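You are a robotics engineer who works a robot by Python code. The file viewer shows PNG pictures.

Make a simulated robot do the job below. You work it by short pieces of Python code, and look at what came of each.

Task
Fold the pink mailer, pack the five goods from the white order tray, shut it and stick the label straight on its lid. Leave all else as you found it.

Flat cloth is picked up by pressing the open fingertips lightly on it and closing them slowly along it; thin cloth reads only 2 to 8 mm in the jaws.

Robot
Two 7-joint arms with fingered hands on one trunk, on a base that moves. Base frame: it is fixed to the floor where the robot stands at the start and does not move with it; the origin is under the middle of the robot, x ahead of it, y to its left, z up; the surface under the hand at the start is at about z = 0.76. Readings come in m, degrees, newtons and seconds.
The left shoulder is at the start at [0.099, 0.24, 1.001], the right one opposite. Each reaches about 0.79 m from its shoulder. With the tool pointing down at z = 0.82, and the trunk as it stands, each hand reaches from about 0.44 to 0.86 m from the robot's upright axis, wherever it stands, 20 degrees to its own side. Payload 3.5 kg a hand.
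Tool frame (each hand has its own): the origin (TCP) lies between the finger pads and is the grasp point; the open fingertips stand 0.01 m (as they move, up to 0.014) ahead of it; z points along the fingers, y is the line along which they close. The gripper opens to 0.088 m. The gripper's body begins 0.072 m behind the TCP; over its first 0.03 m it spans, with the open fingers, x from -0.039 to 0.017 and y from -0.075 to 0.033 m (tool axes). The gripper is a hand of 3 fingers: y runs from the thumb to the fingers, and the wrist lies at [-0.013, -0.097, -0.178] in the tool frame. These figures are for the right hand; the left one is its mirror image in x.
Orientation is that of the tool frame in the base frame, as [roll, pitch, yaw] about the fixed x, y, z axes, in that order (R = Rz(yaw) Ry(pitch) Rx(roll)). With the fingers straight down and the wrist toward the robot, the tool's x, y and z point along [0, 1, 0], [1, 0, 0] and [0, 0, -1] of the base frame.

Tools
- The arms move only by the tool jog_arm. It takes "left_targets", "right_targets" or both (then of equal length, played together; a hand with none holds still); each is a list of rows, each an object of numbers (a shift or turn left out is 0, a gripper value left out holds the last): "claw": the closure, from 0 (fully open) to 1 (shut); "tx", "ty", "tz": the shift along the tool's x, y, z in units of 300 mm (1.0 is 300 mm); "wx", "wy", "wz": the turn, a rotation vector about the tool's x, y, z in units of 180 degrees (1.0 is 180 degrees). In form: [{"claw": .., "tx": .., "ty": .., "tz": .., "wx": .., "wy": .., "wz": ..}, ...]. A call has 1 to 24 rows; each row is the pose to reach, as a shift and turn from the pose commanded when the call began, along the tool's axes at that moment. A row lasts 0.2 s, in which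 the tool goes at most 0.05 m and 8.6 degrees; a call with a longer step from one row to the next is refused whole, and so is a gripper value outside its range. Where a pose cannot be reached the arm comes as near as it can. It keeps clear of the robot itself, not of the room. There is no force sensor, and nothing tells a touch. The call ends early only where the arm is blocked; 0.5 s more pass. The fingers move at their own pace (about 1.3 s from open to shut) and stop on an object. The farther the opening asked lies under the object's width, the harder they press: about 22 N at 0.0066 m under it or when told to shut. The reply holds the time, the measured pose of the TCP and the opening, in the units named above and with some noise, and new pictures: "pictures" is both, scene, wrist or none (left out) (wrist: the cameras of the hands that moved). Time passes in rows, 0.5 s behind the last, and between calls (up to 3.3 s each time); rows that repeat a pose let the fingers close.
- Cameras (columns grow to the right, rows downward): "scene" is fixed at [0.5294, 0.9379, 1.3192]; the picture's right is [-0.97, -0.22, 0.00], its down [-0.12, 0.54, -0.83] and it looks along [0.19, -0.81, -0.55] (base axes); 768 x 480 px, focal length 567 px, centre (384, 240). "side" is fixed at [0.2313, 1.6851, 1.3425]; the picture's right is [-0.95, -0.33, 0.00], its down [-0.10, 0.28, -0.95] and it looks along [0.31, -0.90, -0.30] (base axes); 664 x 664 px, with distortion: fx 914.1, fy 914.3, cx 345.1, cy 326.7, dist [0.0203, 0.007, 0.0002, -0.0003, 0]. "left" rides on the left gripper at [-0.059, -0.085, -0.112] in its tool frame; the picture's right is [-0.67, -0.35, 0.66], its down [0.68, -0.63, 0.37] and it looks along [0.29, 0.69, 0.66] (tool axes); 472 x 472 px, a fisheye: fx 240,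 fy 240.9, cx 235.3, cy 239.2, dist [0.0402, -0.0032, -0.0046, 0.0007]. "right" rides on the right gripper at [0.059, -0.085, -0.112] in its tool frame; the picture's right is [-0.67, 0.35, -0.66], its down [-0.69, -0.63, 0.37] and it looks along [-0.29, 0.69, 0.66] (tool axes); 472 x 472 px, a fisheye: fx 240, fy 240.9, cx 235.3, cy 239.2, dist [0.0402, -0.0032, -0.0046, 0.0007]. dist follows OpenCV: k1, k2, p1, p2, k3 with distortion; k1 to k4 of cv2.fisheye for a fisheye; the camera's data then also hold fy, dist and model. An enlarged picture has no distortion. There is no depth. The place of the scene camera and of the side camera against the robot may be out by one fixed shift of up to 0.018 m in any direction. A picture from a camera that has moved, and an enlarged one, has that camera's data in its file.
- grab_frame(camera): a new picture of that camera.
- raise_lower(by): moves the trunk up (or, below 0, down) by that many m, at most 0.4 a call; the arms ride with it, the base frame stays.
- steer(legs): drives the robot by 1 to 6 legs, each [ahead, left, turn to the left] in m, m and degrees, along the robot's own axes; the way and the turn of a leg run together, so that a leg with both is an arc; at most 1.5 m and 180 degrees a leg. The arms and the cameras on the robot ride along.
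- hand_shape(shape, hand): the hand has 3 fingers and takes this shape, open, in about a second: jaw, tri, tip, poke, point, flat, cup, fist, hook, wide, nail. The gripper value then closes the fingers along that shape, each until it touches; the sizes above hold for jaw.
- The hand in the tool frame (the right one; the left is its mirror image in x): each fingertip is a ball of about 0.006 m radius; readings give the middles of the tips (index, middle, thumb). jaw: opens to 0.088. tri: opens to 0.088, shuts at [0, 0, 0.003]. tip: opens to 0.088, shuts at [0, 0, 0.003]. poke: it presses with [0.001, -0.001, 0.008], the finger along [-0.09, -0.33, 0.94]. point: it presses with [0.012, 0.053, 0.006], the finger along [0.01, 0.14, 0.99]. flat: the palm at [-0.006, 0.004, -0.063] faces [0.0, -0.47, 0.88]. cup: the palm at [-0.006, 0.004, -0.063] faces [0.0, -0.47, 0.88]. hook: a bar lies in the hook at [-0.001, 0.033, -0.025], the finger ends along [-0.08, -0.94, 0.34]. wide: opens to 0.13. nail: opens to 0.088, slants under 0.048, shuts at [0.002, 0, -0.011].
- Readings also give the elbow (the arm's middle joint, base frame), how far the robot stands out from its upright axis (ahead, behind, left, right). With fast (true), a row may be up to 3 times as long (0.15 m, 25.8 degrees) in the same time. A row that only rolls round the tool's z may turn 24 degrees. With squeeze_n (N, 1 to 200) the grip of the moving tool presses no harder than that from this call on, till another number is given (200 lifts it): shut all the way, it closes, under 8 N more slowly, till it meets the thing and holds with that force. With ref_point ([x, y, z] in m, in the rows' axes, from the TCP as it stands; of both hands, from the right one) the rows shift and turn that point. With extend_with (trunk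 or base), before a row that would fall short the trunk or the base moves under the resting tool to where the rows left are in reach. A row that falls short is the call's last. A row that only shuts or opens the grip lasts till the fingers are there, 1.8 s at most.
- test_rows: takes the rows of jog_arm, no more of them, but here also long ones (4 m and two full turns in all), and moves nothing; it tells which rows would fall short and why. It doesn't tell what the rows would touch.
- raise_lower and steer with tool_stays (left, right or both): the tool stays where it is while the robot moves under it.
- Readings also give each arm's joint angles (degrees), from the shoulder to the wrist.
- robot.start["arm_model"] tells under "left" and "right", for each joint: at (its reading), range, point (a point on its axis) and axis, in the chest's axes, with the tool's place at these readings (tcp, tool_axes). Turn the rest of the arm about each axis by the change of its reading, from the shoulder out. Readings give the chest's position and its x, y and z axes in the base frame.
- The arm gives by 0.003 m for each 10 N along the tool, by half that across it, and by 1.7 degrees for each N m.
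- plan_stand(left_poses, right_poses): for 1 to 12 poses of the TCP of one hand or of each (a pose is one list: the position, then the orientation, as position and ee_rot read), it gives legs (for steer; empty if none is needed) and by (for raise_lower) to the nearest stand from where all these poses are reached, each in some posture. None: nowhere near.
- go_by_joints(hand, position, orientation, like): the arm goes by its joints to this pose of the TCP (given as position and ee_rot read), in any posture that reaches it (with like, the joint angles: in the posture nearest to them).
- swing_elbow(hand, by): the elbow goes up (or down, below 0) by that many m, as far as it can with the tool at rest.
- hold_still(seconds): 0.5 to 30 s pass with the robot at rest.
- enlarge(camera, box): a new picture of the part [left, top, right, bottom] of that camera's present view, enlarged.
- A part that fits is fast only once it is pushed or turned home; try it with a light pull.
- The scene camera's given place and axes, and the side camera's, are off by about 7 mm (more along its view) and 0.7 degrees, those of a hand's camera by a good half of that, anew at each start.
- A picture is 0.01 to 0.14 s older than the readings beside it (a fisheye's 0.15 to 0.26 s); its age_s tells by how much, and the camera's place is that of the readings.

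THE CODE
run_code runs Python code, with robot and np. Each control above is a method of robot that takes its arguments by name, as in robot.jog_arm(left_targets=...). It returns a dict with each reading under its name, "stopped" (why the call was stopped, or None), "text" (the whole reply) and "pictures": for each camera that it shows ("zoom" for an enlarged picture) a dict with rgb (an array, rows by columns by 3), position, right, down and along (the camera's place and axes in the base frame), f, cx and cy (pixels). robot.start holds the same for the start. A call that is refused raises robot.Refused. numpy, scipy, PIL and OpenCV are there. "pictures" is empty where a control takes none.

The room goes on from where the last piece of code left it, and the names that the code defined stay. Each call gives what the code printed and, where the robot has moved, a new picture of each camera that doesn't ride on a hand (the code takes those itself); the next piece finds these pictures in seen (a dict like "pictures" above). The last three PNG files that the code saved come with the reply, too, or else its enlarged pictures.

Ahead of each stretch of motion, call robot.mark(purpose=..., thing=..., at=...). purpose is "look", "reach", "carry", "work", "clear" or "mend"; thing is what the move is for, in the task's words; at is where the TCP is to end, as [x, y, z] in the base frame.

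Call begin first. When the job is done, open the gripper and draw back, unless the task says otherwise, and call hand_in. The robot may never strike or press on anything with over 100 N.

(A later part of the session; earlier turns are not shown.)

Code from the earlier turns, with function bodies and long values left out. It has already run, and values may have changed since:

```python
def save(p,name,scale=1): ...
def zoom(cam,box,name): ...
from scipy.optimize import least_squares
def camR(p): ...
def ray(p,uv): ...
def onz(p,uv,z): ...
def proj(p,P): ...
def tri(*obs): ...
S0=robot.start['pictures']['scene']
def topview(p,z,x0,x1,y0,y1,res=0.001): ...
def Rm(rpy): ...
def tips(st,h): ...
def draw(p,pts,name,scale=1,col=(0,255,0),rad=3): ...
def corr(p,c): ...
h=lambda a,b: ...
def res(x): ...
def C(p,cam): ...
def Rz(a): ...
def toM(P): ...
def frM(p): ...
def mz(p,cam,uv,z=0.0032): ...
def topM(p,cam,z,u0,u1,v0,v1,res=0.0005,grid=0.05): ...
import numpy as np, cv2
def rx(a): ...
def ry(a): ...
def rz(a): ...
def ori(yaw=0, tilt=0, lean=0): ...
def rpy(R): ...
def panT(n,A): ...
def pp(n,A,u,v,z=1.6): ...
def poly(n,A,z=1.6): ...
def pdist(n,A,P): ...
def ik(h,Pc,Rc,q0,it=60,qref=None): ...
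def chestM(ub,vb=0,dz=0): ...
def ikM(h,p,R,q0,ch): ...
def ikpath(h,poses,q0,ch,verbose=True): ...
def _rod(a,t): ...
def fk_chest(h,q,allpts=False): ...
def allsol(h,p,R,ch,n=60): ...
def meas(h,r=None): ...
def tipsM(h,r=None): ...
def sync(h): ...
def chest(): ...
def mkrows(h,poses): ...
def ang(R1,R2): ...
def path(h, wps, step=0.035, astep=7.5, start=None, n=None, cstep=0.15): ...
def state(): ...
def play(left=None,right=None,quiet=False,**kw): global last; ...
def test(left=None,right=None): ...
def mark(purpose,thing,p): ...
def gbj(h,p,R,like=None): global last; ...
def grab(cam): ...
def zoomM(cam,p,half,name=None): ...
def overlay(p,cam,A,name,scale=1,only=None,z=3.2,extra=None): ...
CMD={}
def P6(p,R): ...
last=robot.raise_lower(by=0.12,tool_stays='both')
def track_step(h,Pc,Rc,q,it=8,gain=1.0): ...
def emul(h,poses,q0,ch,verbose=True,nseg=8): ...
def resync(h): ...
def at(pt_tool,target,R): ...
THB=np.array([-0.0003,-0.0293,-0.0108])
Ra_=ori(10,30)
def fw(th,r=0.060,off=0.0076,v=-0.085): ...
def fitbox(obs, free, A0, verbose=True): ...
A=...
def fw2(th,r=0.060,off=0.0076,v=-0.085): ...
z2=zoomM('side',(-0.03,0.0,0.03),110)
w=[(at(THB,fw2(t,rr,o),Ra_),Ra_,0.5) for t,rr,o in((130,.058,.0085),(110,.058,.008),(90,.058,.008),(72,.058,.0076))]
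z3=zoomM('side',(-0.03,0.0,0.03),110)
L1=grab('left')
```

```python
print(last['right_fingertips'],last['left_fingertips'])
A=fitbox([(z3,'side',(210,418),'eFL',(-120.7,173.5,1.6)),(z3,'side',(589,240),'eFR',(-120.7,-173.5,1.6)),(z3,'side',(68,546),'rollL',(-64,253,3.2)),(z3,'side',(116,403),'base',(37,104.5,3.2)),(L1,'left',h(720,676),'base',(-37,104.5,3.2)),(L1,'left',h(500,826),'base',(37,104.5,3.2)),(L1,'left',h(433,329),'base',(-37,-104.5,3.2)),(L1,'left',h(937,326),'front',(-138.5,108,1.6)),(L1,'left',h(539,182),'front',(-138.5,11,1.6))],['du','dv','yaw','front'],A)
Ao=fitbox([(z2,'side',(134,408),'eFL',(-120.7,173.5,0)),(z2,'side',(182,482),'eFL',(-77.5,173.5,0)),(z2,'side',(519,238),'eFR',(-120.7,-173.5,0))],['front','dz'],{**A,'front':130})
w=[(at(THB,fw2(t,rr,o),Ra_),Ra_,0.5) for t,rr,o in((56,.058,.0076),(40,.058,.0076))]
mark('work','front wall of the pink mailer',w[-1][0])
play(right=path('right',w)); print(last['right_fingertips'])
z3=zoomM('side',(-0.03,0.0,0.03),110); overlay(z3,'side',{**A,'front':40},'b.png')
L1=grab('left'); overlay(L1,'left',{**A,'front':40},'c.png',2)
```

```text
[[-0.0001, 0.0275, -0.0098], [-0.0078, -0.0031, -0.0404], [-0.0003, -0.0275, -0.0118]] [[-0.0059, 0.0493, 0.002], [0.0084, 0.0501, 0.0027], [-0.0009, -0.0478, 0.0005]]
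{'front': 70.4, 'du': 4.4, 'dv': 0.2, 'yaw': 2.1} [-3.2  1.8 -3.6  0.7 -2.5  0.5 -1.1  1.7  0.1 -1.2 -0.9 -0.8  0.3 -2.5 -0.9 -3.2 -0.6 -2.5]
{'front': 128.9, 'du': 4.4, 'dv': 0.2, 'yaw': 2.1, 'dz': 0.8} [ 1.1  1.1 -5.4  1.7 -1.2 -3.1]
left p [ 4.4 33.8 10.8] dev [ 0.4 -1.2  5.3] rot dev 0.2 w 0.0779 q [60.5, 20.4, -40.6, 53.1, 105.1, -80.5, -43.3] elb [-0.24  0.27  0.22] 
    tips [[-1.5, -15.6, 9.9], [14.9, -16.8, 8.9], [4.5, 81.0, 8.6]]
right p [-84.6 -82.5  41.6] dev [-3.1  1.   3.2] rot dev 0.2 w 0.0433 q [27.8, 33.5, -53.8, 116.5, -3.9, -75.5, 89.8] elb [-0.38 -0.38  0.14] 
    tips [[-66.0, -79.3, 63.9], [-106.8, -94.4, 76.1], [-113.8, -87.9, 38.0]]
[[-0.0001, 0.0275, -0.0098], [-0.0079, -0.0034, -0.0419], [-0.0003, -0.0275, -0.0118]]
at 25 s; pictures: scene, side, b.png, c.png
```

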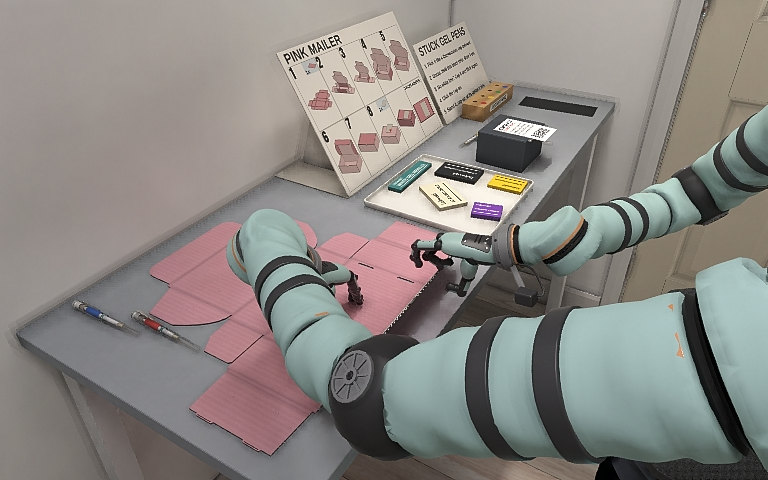

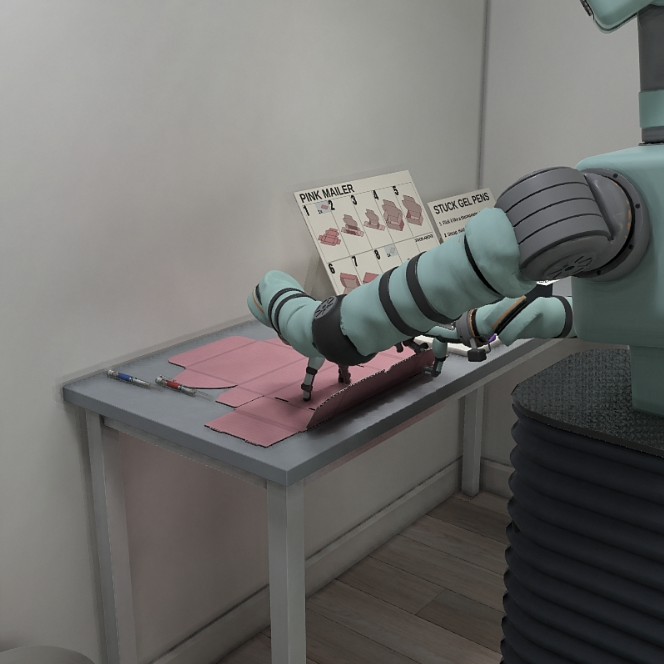

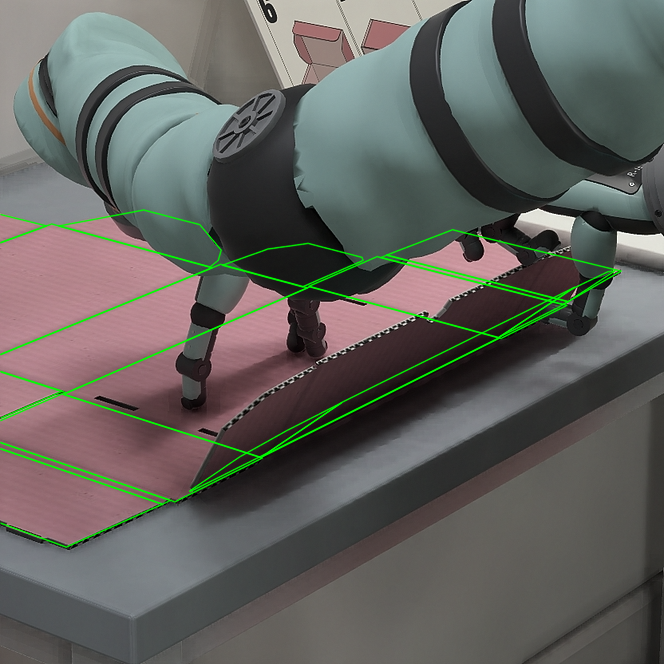

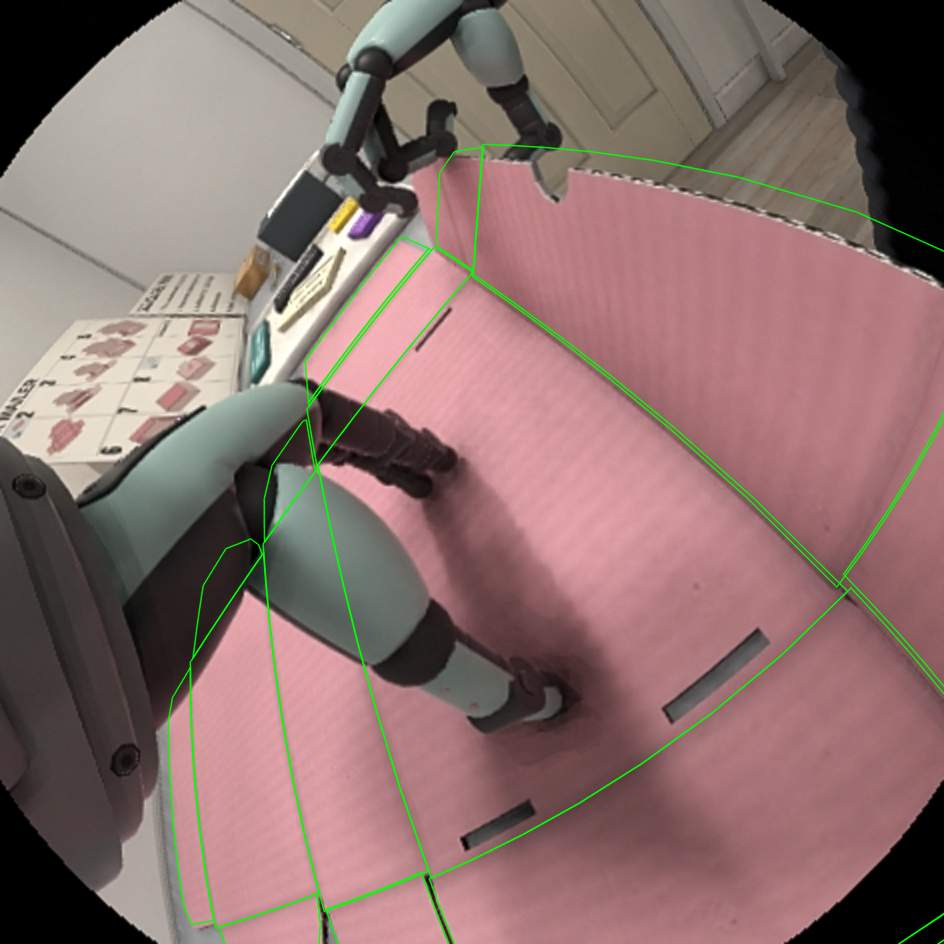

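```python
p=at(THB,(-0.118,-0.088,0.056),Ra_); mark('clear','front wall of the pink mailer',p)
play(right=path('right',[(p,Ra_,0.5,0.012)])); print(last['right_fingertips'])
z3=zoomM('side',(-0.03,0.0,0.03),110); overlay(z3,'side',{**A,'front':62},'b.png')
L1=grab('left'); overlay(L1,'left',{**A,'front':62},'c.png',2)
z5=zoomM('scene',(-0.1,-0.085,0.05),45,'a.png')
```

```text
left p [ 4.3 32.1 10.3] dev [ 0.3 -2.9  4.8] rot dev 0.4 w 0.0788 q [60.5, 20.6, -40.6, 53.5, 105.1, -80.4, -43.1] elb [-0.24  0.27  0.22] 
    tips [[-1.6, -17.2, 9.6], [13.1, -17.9, 8.5], [3.0, 80.1, 7.8]]
right p [-88.9 -82.2  62.7] dev [-1.2  0.1  1.4] rot dev 0.2 w 0.0433 q [27.3, 33.5, -51.9, 121.0, -0.4, -79.4, 87.6] elb [-0.38 -0.38  0.13] 
    tips [[-70.2, -79.1, 84.9], [-109.7, -93.7, 95.4], [-118.2, -87.6, 59.2]]
[[-0.0001, 0.0275, -0.0098], [-0.0078, -0.0031, -0.0395], [-0.0003, -0.0275, -0.0118]]
at 27 s; pictures: scene, side, b.png, c.png, a.png
```

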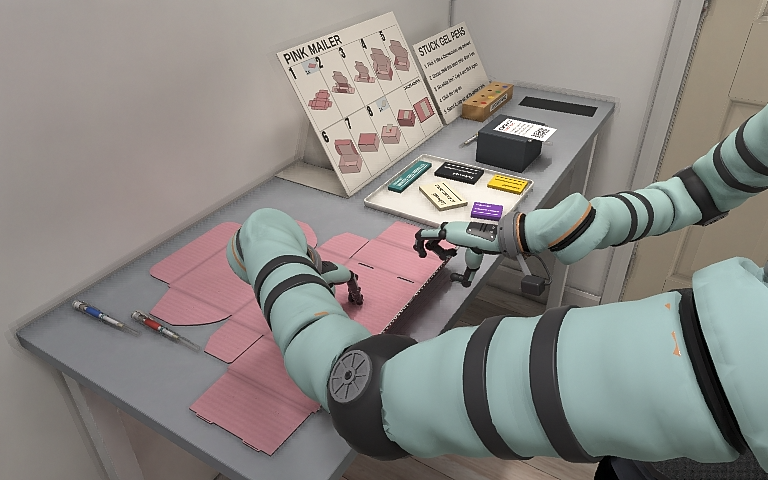

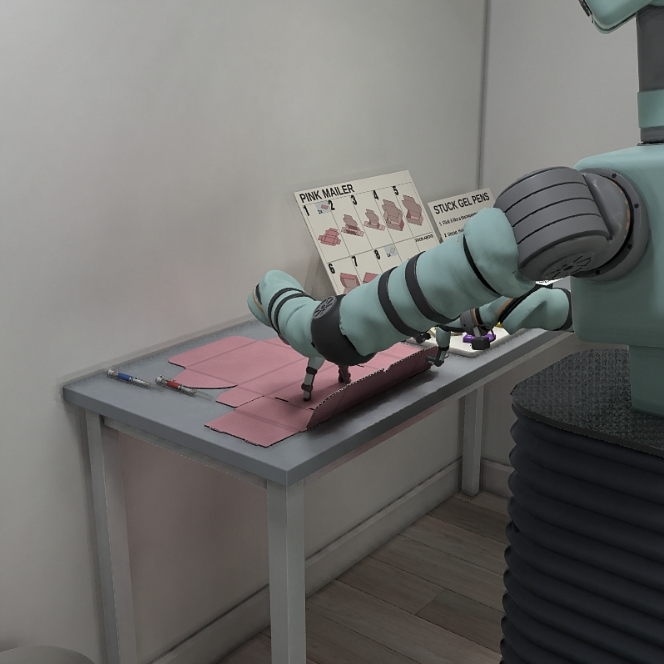

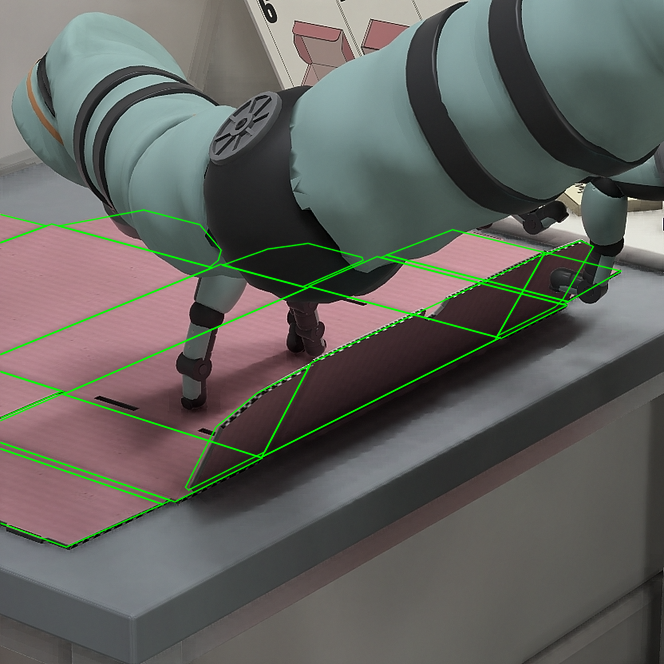

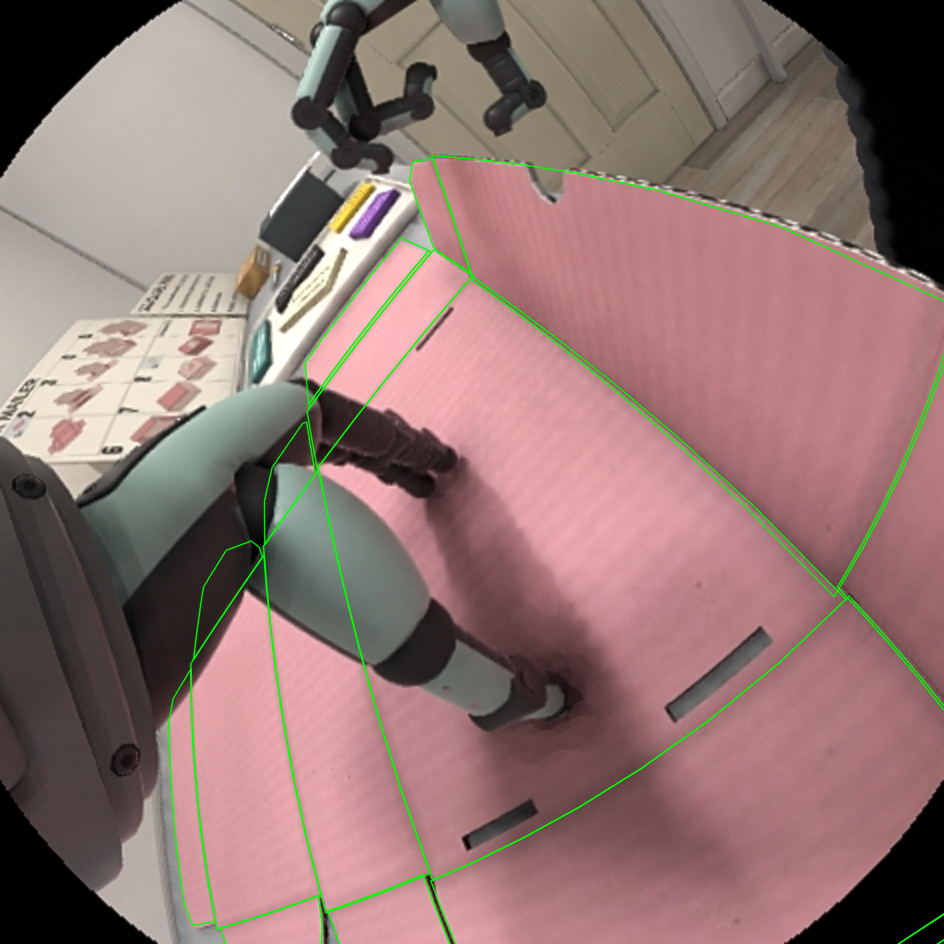

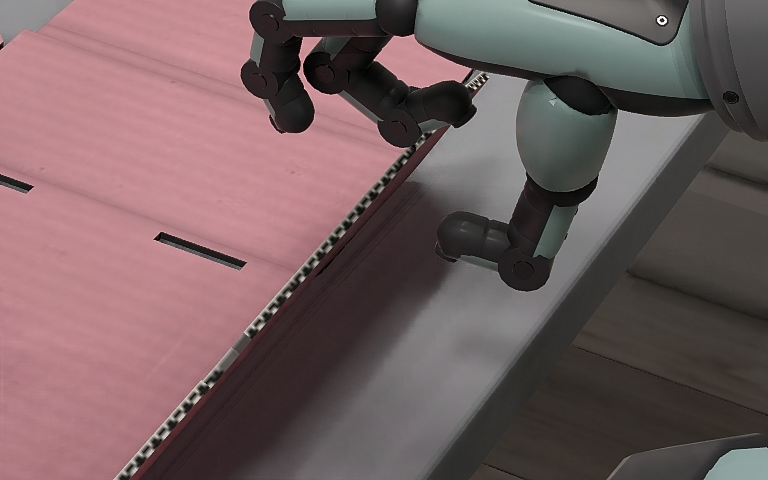

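```python
pL=CMD['left'][0].copy(); print(pL)
Lp=path('left',[(pL+[0,0,0.0012],None,0),(pL+[-0.046,0,0.0012],ori(-92.6,1.3),0,0.012)])
Lp+=path('left',[(pL+[-0.044,0,0.012],None,0),(pL+[-0.022,0.006,0.016],ori(-90,1.3),0),(pL+[-0.001,0.012,0.011],None,0),(pL+[-0.001,0.012,0.004],None,0),(pL+[-0.001,0.012,0.0005],None,0)],start=Lp[-1])
Rb_=ori(3,26)
Rp=path('right',[(at(THB,(-0.172,-0.062,0.058),Rb_),Rb_,0.5,0.015)])
r=test(left=Lp,right=Rp)
mark('carry','pink mailer blank',pL+[-0.046,0,0.0012])
play(left=Lp,right=Rp)
A={**A,'du':-40,'dv':0,'yaw':0,'front':63}
z3=zoomM('side',(-0.06,0.0,0.03),120); overlay(z3,'side',A,'b.png')
L1=grab('left'); overlay(L1,'left',A,'c.png',2)
```

```text
[0.004  0.035  0.0055]
every row is in reach
left fingertips at the last pose, as now bent (base frame): [[0.708, 0.318, 0.766], [0.72, 0.312, 0.764], [0.747, 0.406, 0.765]]
right fingertips at the last pose, as now bent (base frame): [[0.576, 0.309, 0.845], [0.535, 0.315, 0.857], [0.528, 0.324, 0.821]]
left p [ 3.9 46.1  9.3] dev [ 0.9 -0.9  3.3] rot dev 0.4 w 0.0877 q [59.5, 22.0, -39.9, 54.8, 105.8, -81.4, -43.4] elb [-0.24  0.28  0.22] 
    tips [[-2.2, -3.2, 8.7], [13.7, -3.1, 8.1], [4.1, 95.9, 7.5]]
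right p [-142.1  -59.1   63.1] dev [-1.1  0.9  2. ] rot dev 0.1 w 0.0433 q [21.1, 22.9, -54.1, 125.5, -1.9, -97.1, 89.7] elb [-0.42 -0.34  0.1 ] 
    tips [[-121.7, -58.1, 84.0], [-161.8, -67.7, 96.3], [-172.0, -61.1, 61.7]]
at 31 s; pictures: scene, side, b.png, c.png
```

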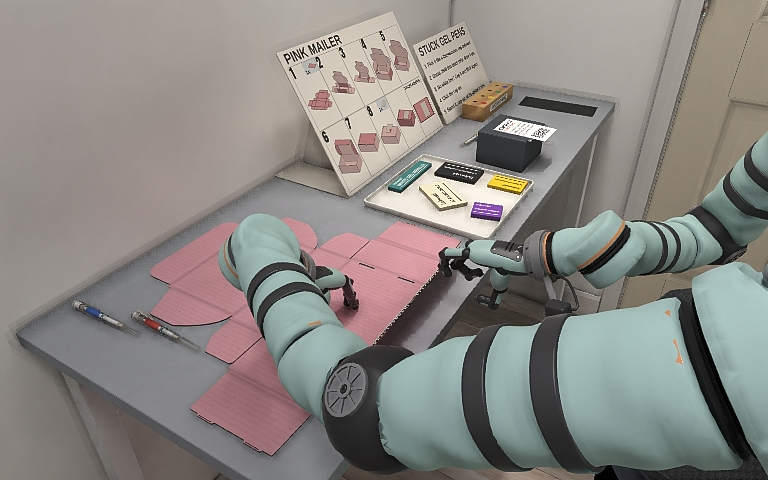

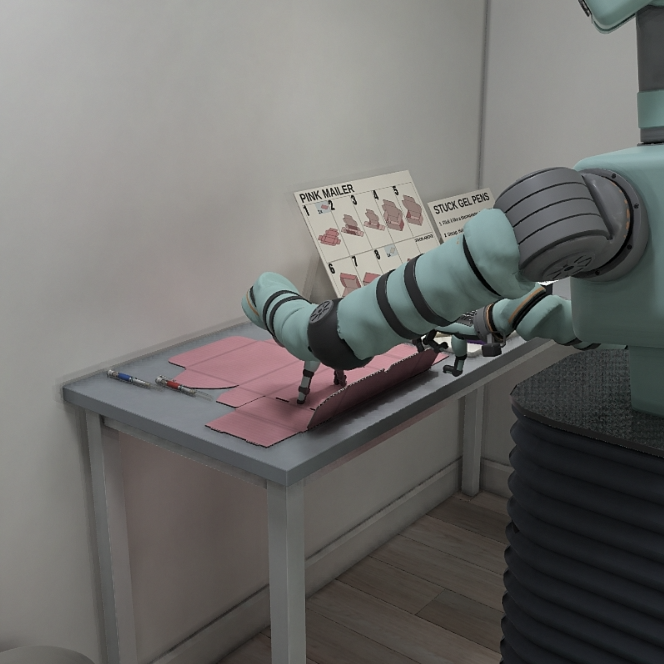

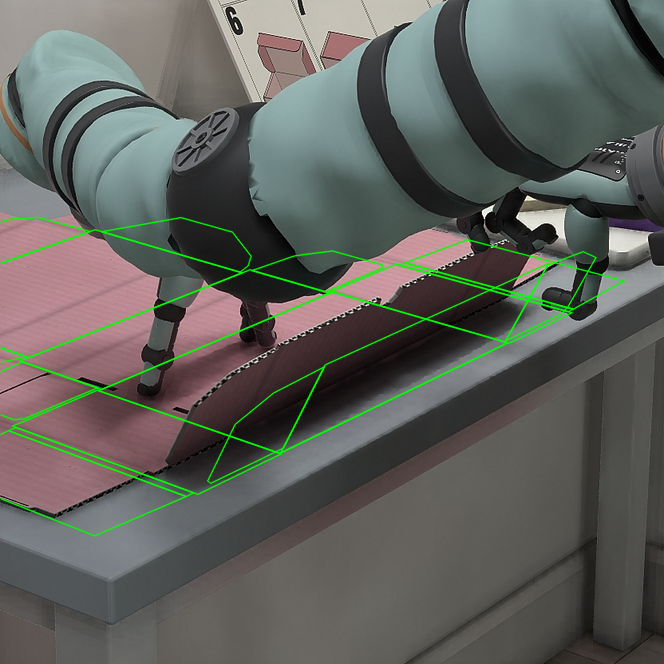

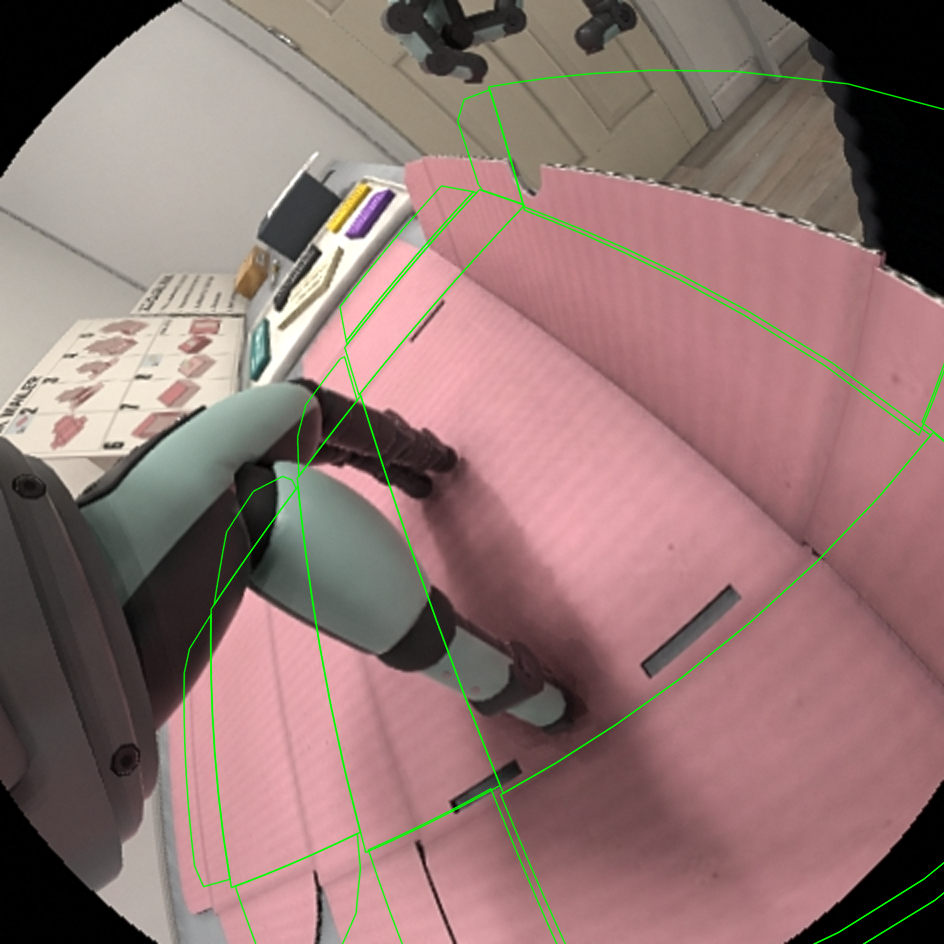

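```python
pL=CMD['left'][0].copy()
mark('reach','base of the pink mailer, to hold it',(0.048,0.045,0.008))
play(left=path('left',[(pL+[0,0,0.012],None,0)]),quiet=True)
last=robot.steer(legs=[[0.045,0.0,0.0]]); print(last['stopped'],last['robot x, y, heading'],toM([*last['robot x, y, heading'][:2],0]))
sync('left'); sync('right'); state(); ch=chest(); print(ch)
A={'front':63,'du':4.4,'dv':0.2,'yaw':2.1}
L1=grab('left'); overlay(L1,'left',A,'c.png',2)
```

```text
None [0.2215, 0.4936, -20.6] [-0.518  -0.0119 -0.761 ]
left p [47.8 45.8 18.4] dev [0. 0. 0.] rot dev 0.0 w 0.0877 q [59.8, 22.9, -40.2, 57.1, 105.9, -82.4, -40.9] elb [-0.19  0.28  0.22] 
    tips [[41.7, -3.5, 17.3], [57.2, -4.3, 17.1], [47.6, 96.7, 17.0]]
right p [-98.7 -58.9  64. ] dev [0. 0. 0.] rot dev 0.0 w 0.0433 q [21.0, 22.9, -54.1, 125.7, -2.0, -97.3, 89.7] elb [-0.37 -0.33  0.1 ] 
    tips [[-78.3, -57.8, 84.9], [-118.3, -67.5, 97.2], [-128.5, -60.8, 62.6]]
(array([-0.5002, -0.0079,  0.3823]), array([[ 0.9888, -0.0047,  0.1491],
       [ 0.0046,  1.    ,  0.0008],
       [-0.1491, -0.0001,  0.9888]]))
at 34 s; pictures: scene, side, c.png
```

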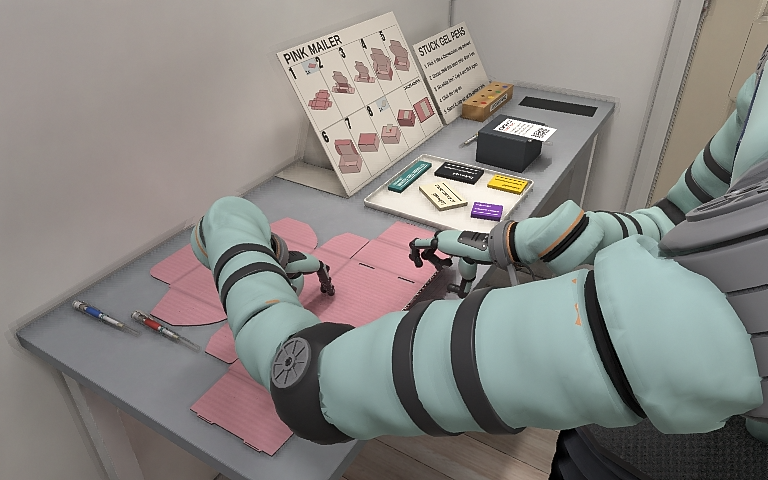

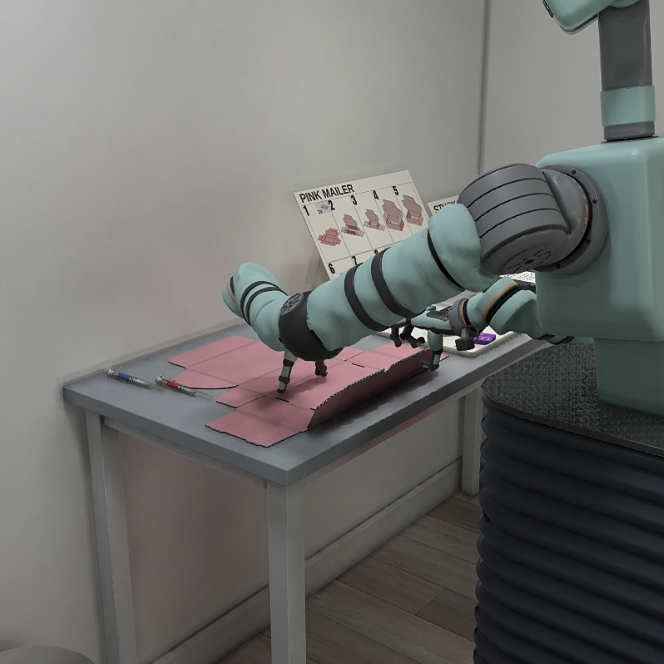

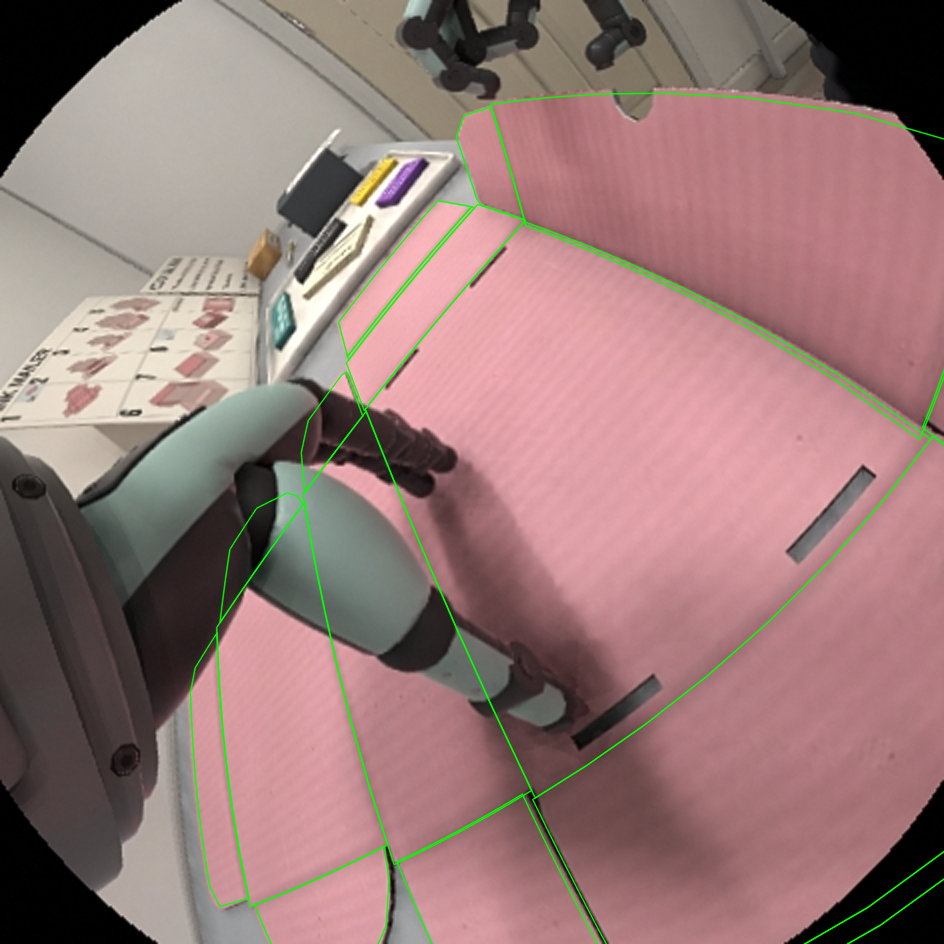

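```python
TH_FEAT=[(np.array([-0.0003,-0.028,-0.0118]),0.0063),(np.array([-0.0003,-0.026,-0.0045]),0.0005),(np.array([0,-0.047,-0.016]),0.008)]
def touch(feat,R,P,n,ref=0):
    # TCP so that the digit touches the face through P (outward normal n) with feature ref over P
    p=P-R@feat[ref][0]; d=min((p+R@c-P)@n-r for c,r in feat); return p-n*d
def face(nm,A,u,v,side=-1):
    R,t=panT(nm,A); return pp(nm,A,u,v,0 if side<0 else 3.2),R[:,2]*side
def fwp(th,tilt,r=58,v=-58):
    R=ori(3,tilt); P,n=face('front',{**A,'front':th},-70-r,v); return (touch(TH_FEAT,R,P,n),R,0.5)
Lp=path('left',[((0.047,0.040,0.012),ori(-90,1.3),0),((0.047,0.040,0.0055),None,0)])
w=[fwp(*a) for a in((52,26),(64,26),(82,26),(100,26),(118,23),(134,19),(149,15),(161,12),(169,12),(174,12))]
Rp=path('right',w); r=test(left=Lp,right=Rp)
mark('work','front wall of the pink mailer',w[-1][0])
play(left=Lp,right=Rp); print(last['right_fingertips'])
z2=zoomM('side',(-0.03,0.0,0.03),110); overlay(z2,'side',{**A,'front':170},'a.png')
L1=grab('left'); overlay(L1,'left',{**A,'front':170},'b.png',2)
```

```text
every row is in reach
left fingertips at the last pose, as now bent (base frame): [[0.745, 0.296, 0.765], [0.758, 0.29, 0.764], [0.785, 0.388, 0.764]]
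right fingertips at the last pose, as now bent (base frame): [[0.735, 0.251, 0.786], [0.698, 0.255, 0.808], [0.683, 0.268, 0.776]]
left p [40.8 40.1 10.3] dev [-6.2  0.1  4.8] rot dev 0.6 w 0.0869 q [59.8, 20.8, -40.0, 53.3, 105.2, -80.9, -44.1] elb [-0.2   0.27  0.22] 
    tips [[34.8, -9.3, 9.5], [50.3, -10.0, 9.5], [41.4, 89.9, 8.0]]
right p [ 15.3 -55.8  28. ] dev [-7.8  0.6 17. ] rot dev 1.1 w 0.0437 q [38.8, 19.0, -43.0, 97.5, 23.2, -88.8, 80.1] elb [-0.28 -0.3   0.14] 
    tips [[40.4, -54.4, 42.9], [4.9, -63.9, 65.2], [-13.4, -59.7, 34.9]]
[[-0.0001, 0.0275, -0.0098], [-0.0075, -0.0035, -0.0386], [-0.0022, -0.027, -0.0123]]
at 36 s; pictures: scene, side, a.png, b.png
```

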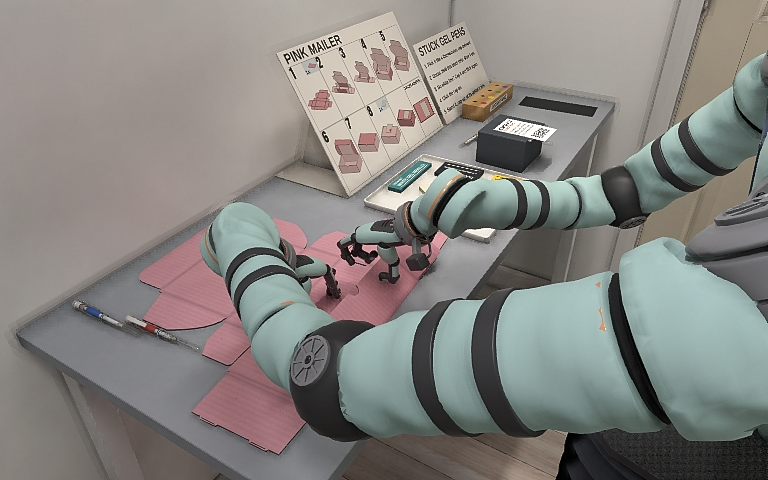

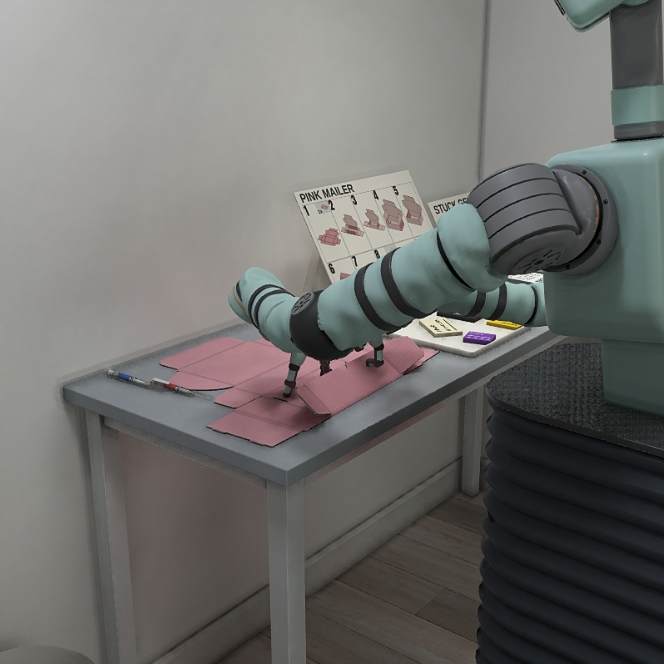

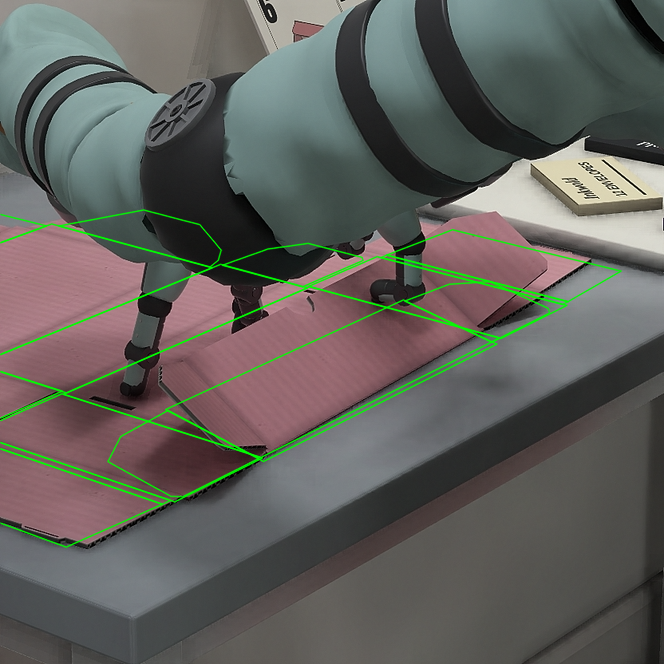

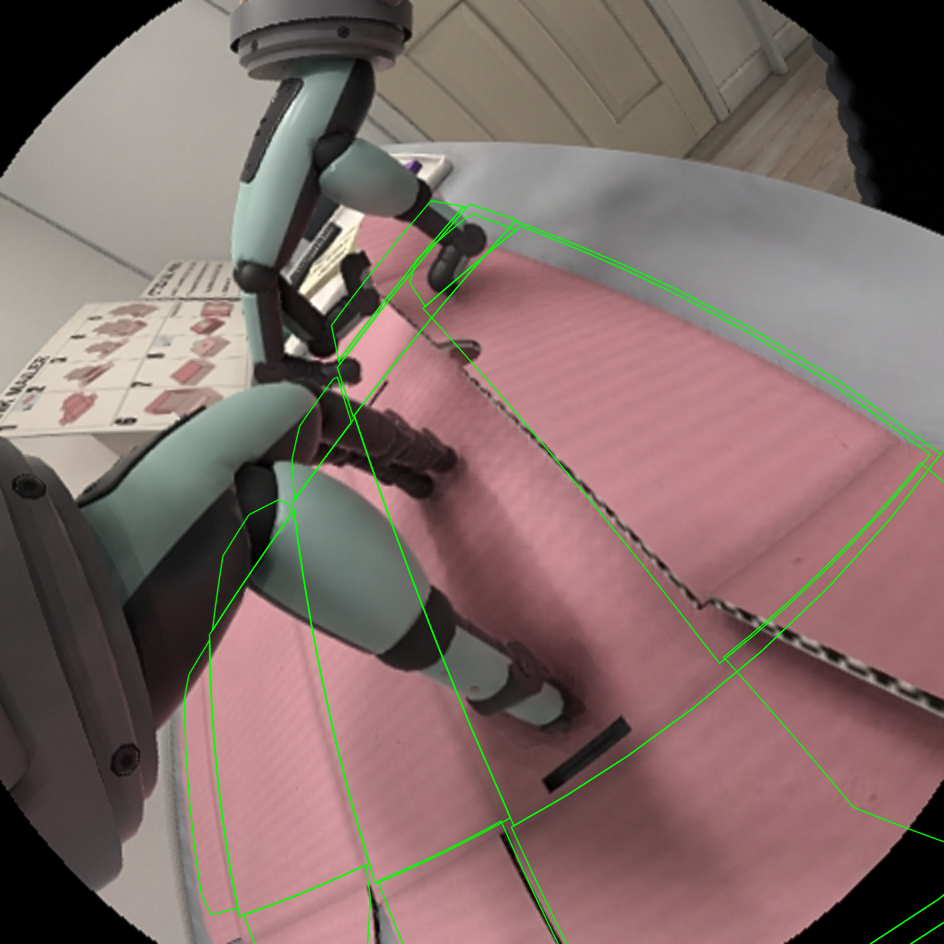

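```python
Ao=fitbox([(z2,'side',(88,547),'rollL',(-64,253,3.2)),(z2,'side',(113,403),'base',(37,104.5,3.2)),(z2,'side',(590,260),'rollR',(-64,-253,3.2)),(L1,'left',h(587,755),'base',(37,104.5,3.2)),(L1,'left',h(700,606),'front',(-138.5,108,1.6)),(L1,'left',h(466,372),'front',(-138.5,11,1.6)),(z2,'side',(160,369),'eFL',(-120.7,173.5,0)),(z2,'side',(221,444),'eFL',(-77.5,173.5,0)),(z2,'side',(497,212),'eFR',(-120.7,-173.5,0))],['du','dv','yaw','front','eFL','eFR'],{**A,'front':150})
A.update(du=Ao['du'],dv=Ao['dv'],yaw=Ao['yaw'])
w=[fwp(*a) for a in((152,14,50),(135,18,52),(112,23,56),(92,26,60),(76,26,64))]
mark('clear','front wall of the pink mailer',w[-1][0])
play(right=path('right',w)); print(last['right_fingertips'])
z3=zoomM('side',(-0.03,0.0,0.03),110); overlay(z3,'side',{**A,'front':80},'a.png')
L1=grab('left'); overlay(L1,'left',{**A,'front':80},'b.png',2)
z5=zoomM('scene',(-0.08,-0.06,0.05),45,'c.png')
```

```text
{'front': 146.5, 'du': 14.0, 'dv': -1.8, 'yaw': 5.7, 'eFL': -28.2, 'eFR': -26.6} [-3.  -1.7 -1.8  0.4  0.6 -0.4 -0.9 -0.4  0.4 -0.4 -0.4 -1.6  3.5  9.6  0.3 -6.1 -1.6 -0.7]
left p [46.1 39.8 10.7] dev [-0.9 -0.2  5.2] rot dev 0.6 w 0.0817 q [59.6, 21.4, -40.0, 54.7, 105.4, -81.2, -43.3] elb [-0.2   0.28  0.22] 
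    tips [[39.9, -9.5, 10.1], [55.7, -10.6, 10.3], [46.8, 89.6, 8.2]]
right p [-42.4 -67.3  62.7] dev [ 0.2 -0.4 -0.8] rot dev 0.3 w 0.0429 q [27.5, 24.2, -49.2, 117.8, 2.9, -90.8, 87.9] elb [-0.34 -0.34  0.11] 
    tips [[-22.1, -66.3, 83.7], [-62.2, -75.8, 95.8], [-72.3, -67.7, 59.8]]
[[-0.0001, 0.0275, -0.0098], [-0.0075, -0.0035, -0.0386], [0.0011, -0.0281, -0.0106]]
at 39 s; pictures: scene, side, a.png, b.png, c.png
```

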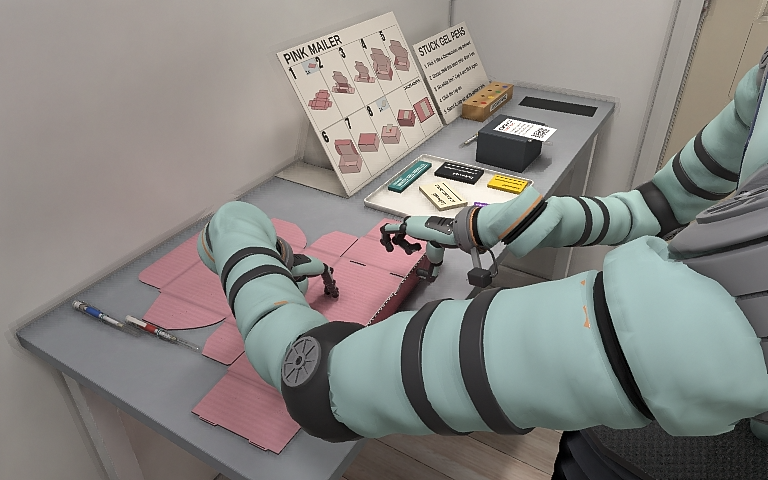

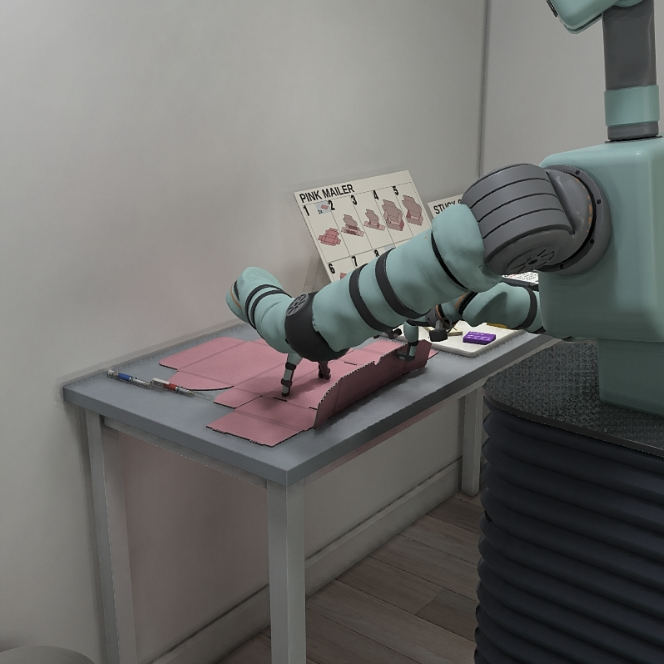

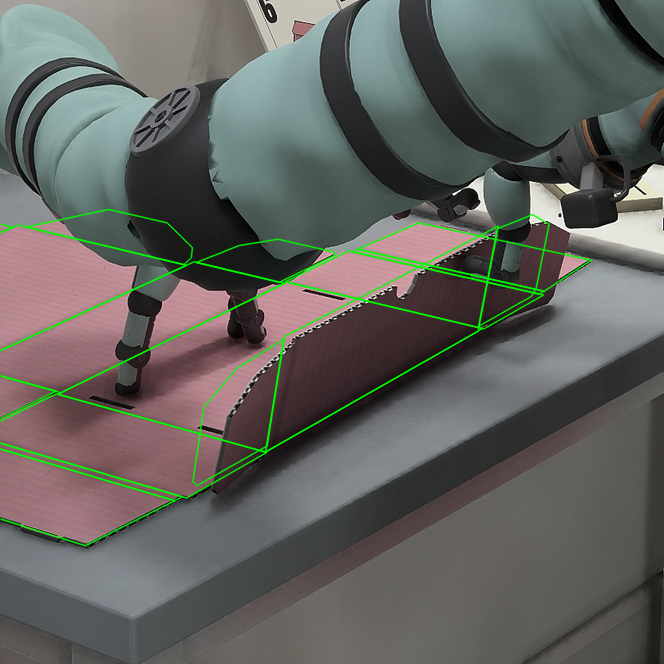

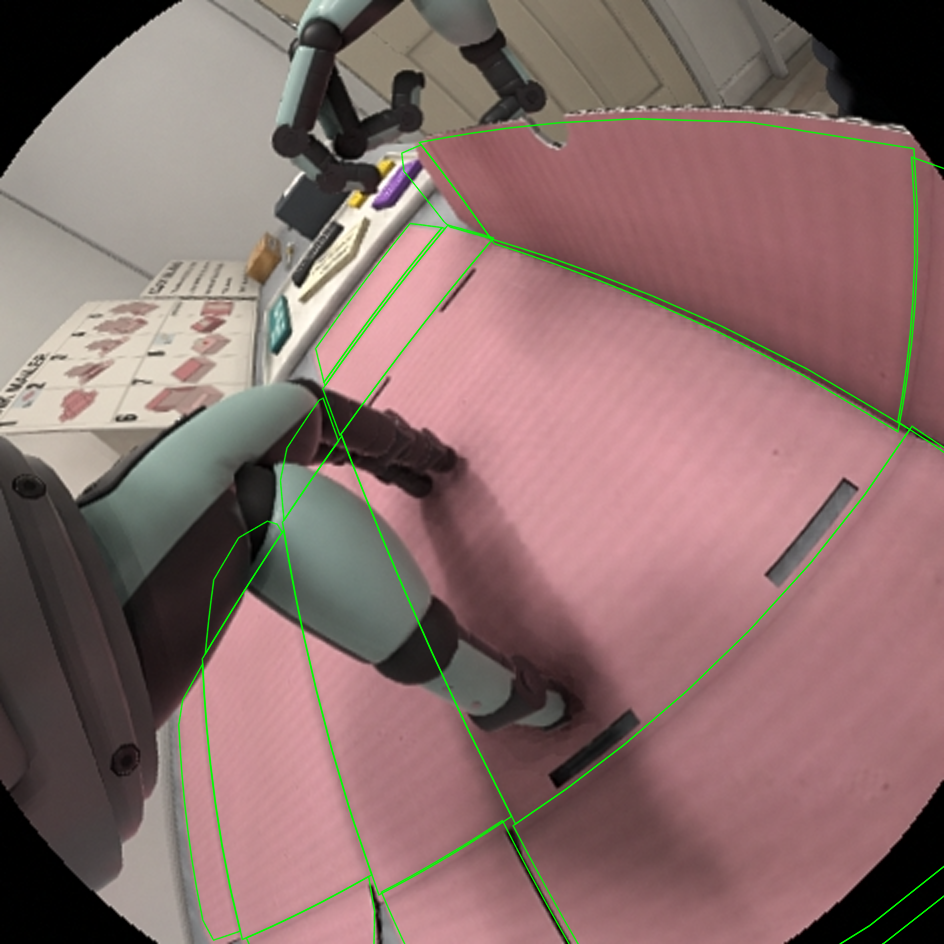

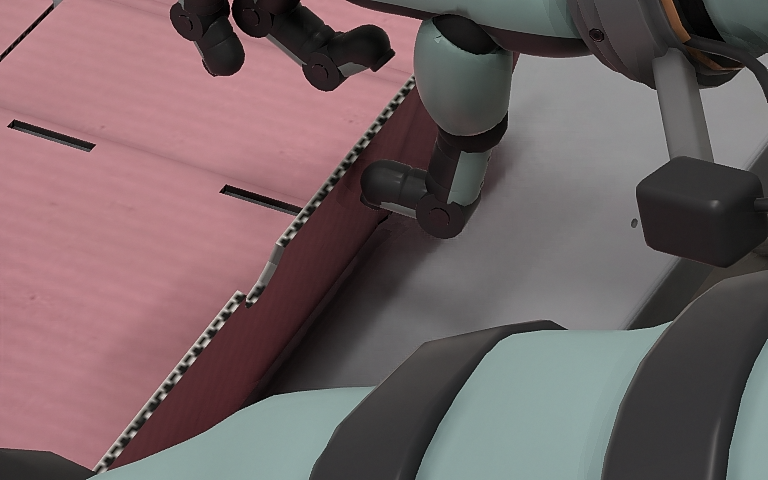

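```python
A=fitbox([(z3,'side',(88,545),'rollL',(-64,253,3.2)),(z3,'side',(113,402),'base',(37,104.5,3.2)),(z3,'side',(590,259),'rollR',(-64,-253,3.2)),(L1,'left',h(594,749),'base',(37,104.5,3.2)),(L1,'left',h(812,532),'base',(-37,104.5,3.2)),(L1,'left',h(458,290),'base',(-37,-104.5,3.2)),(z5,'scene',(52,136),'base',(37,-104.5,3.2)),(z5,'scene',(241,294),'front',(-138.5,11,1.6)),(z5,'scene',(283,241),'front',(-138.5,-11,1.6)),(z3,'side',(394,288),'front',(-138.5,11,1.6)),(z3,'side',(229,416),'eFL',(-120.7,173.5,1.6)),(z3,'side',(215,489),'eFL',(-77.5,173.5,1.6)),(z3,'side',(571,232),'eFR',(-120.7,-173.5,0))],['du','dv','yaw','front','eFL','eFR'],{**A,'front':76})
P,n=face('front',A,-130,-60); print('thumb gap',(tipsM('right')[2]-P)@n)
print('pen start',mz(S0,'scene',(141,311),0.007),mz(S0,'scene',(204,347),0.005))
print('pen now',mz(seen['scene'],'scene',(127,318),0.007),mz(seen['scene'],'scene',(200,349),0.005))
z6=zoomM('scene',(0.2,0.2,0.0),50,'a.png'); z7=zoomM('right',tipsM('right')[2],45,'b.png')
```

```text
{'front': 76.7, 'du': 14.4, 'dv': -2.2, 'yaw': 6.1, 'eFL': -8.4, 'eFR': -9.1} [-0.1  0.2 -1.1  1.3 -1.3 -0.3 -1.4 -5.  -2.2 -5.6 -0.9 -1.4  0.  -1.   0.6 -0.4 -3.7  5.2  0.7 -1.3  0.1  1.5 -1.4  1.5 -1.1  1.9]
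thumb gap 0.00758458520891956
pen start [0.2557 0.1742 0.007 ] [0.1227 0.1735 0.005 ]
pen now [0.2595 0.1951 0.007 ] [0.1243 0.1791 0.005 ]
at 42 s; pictures: a.png, b.png
```

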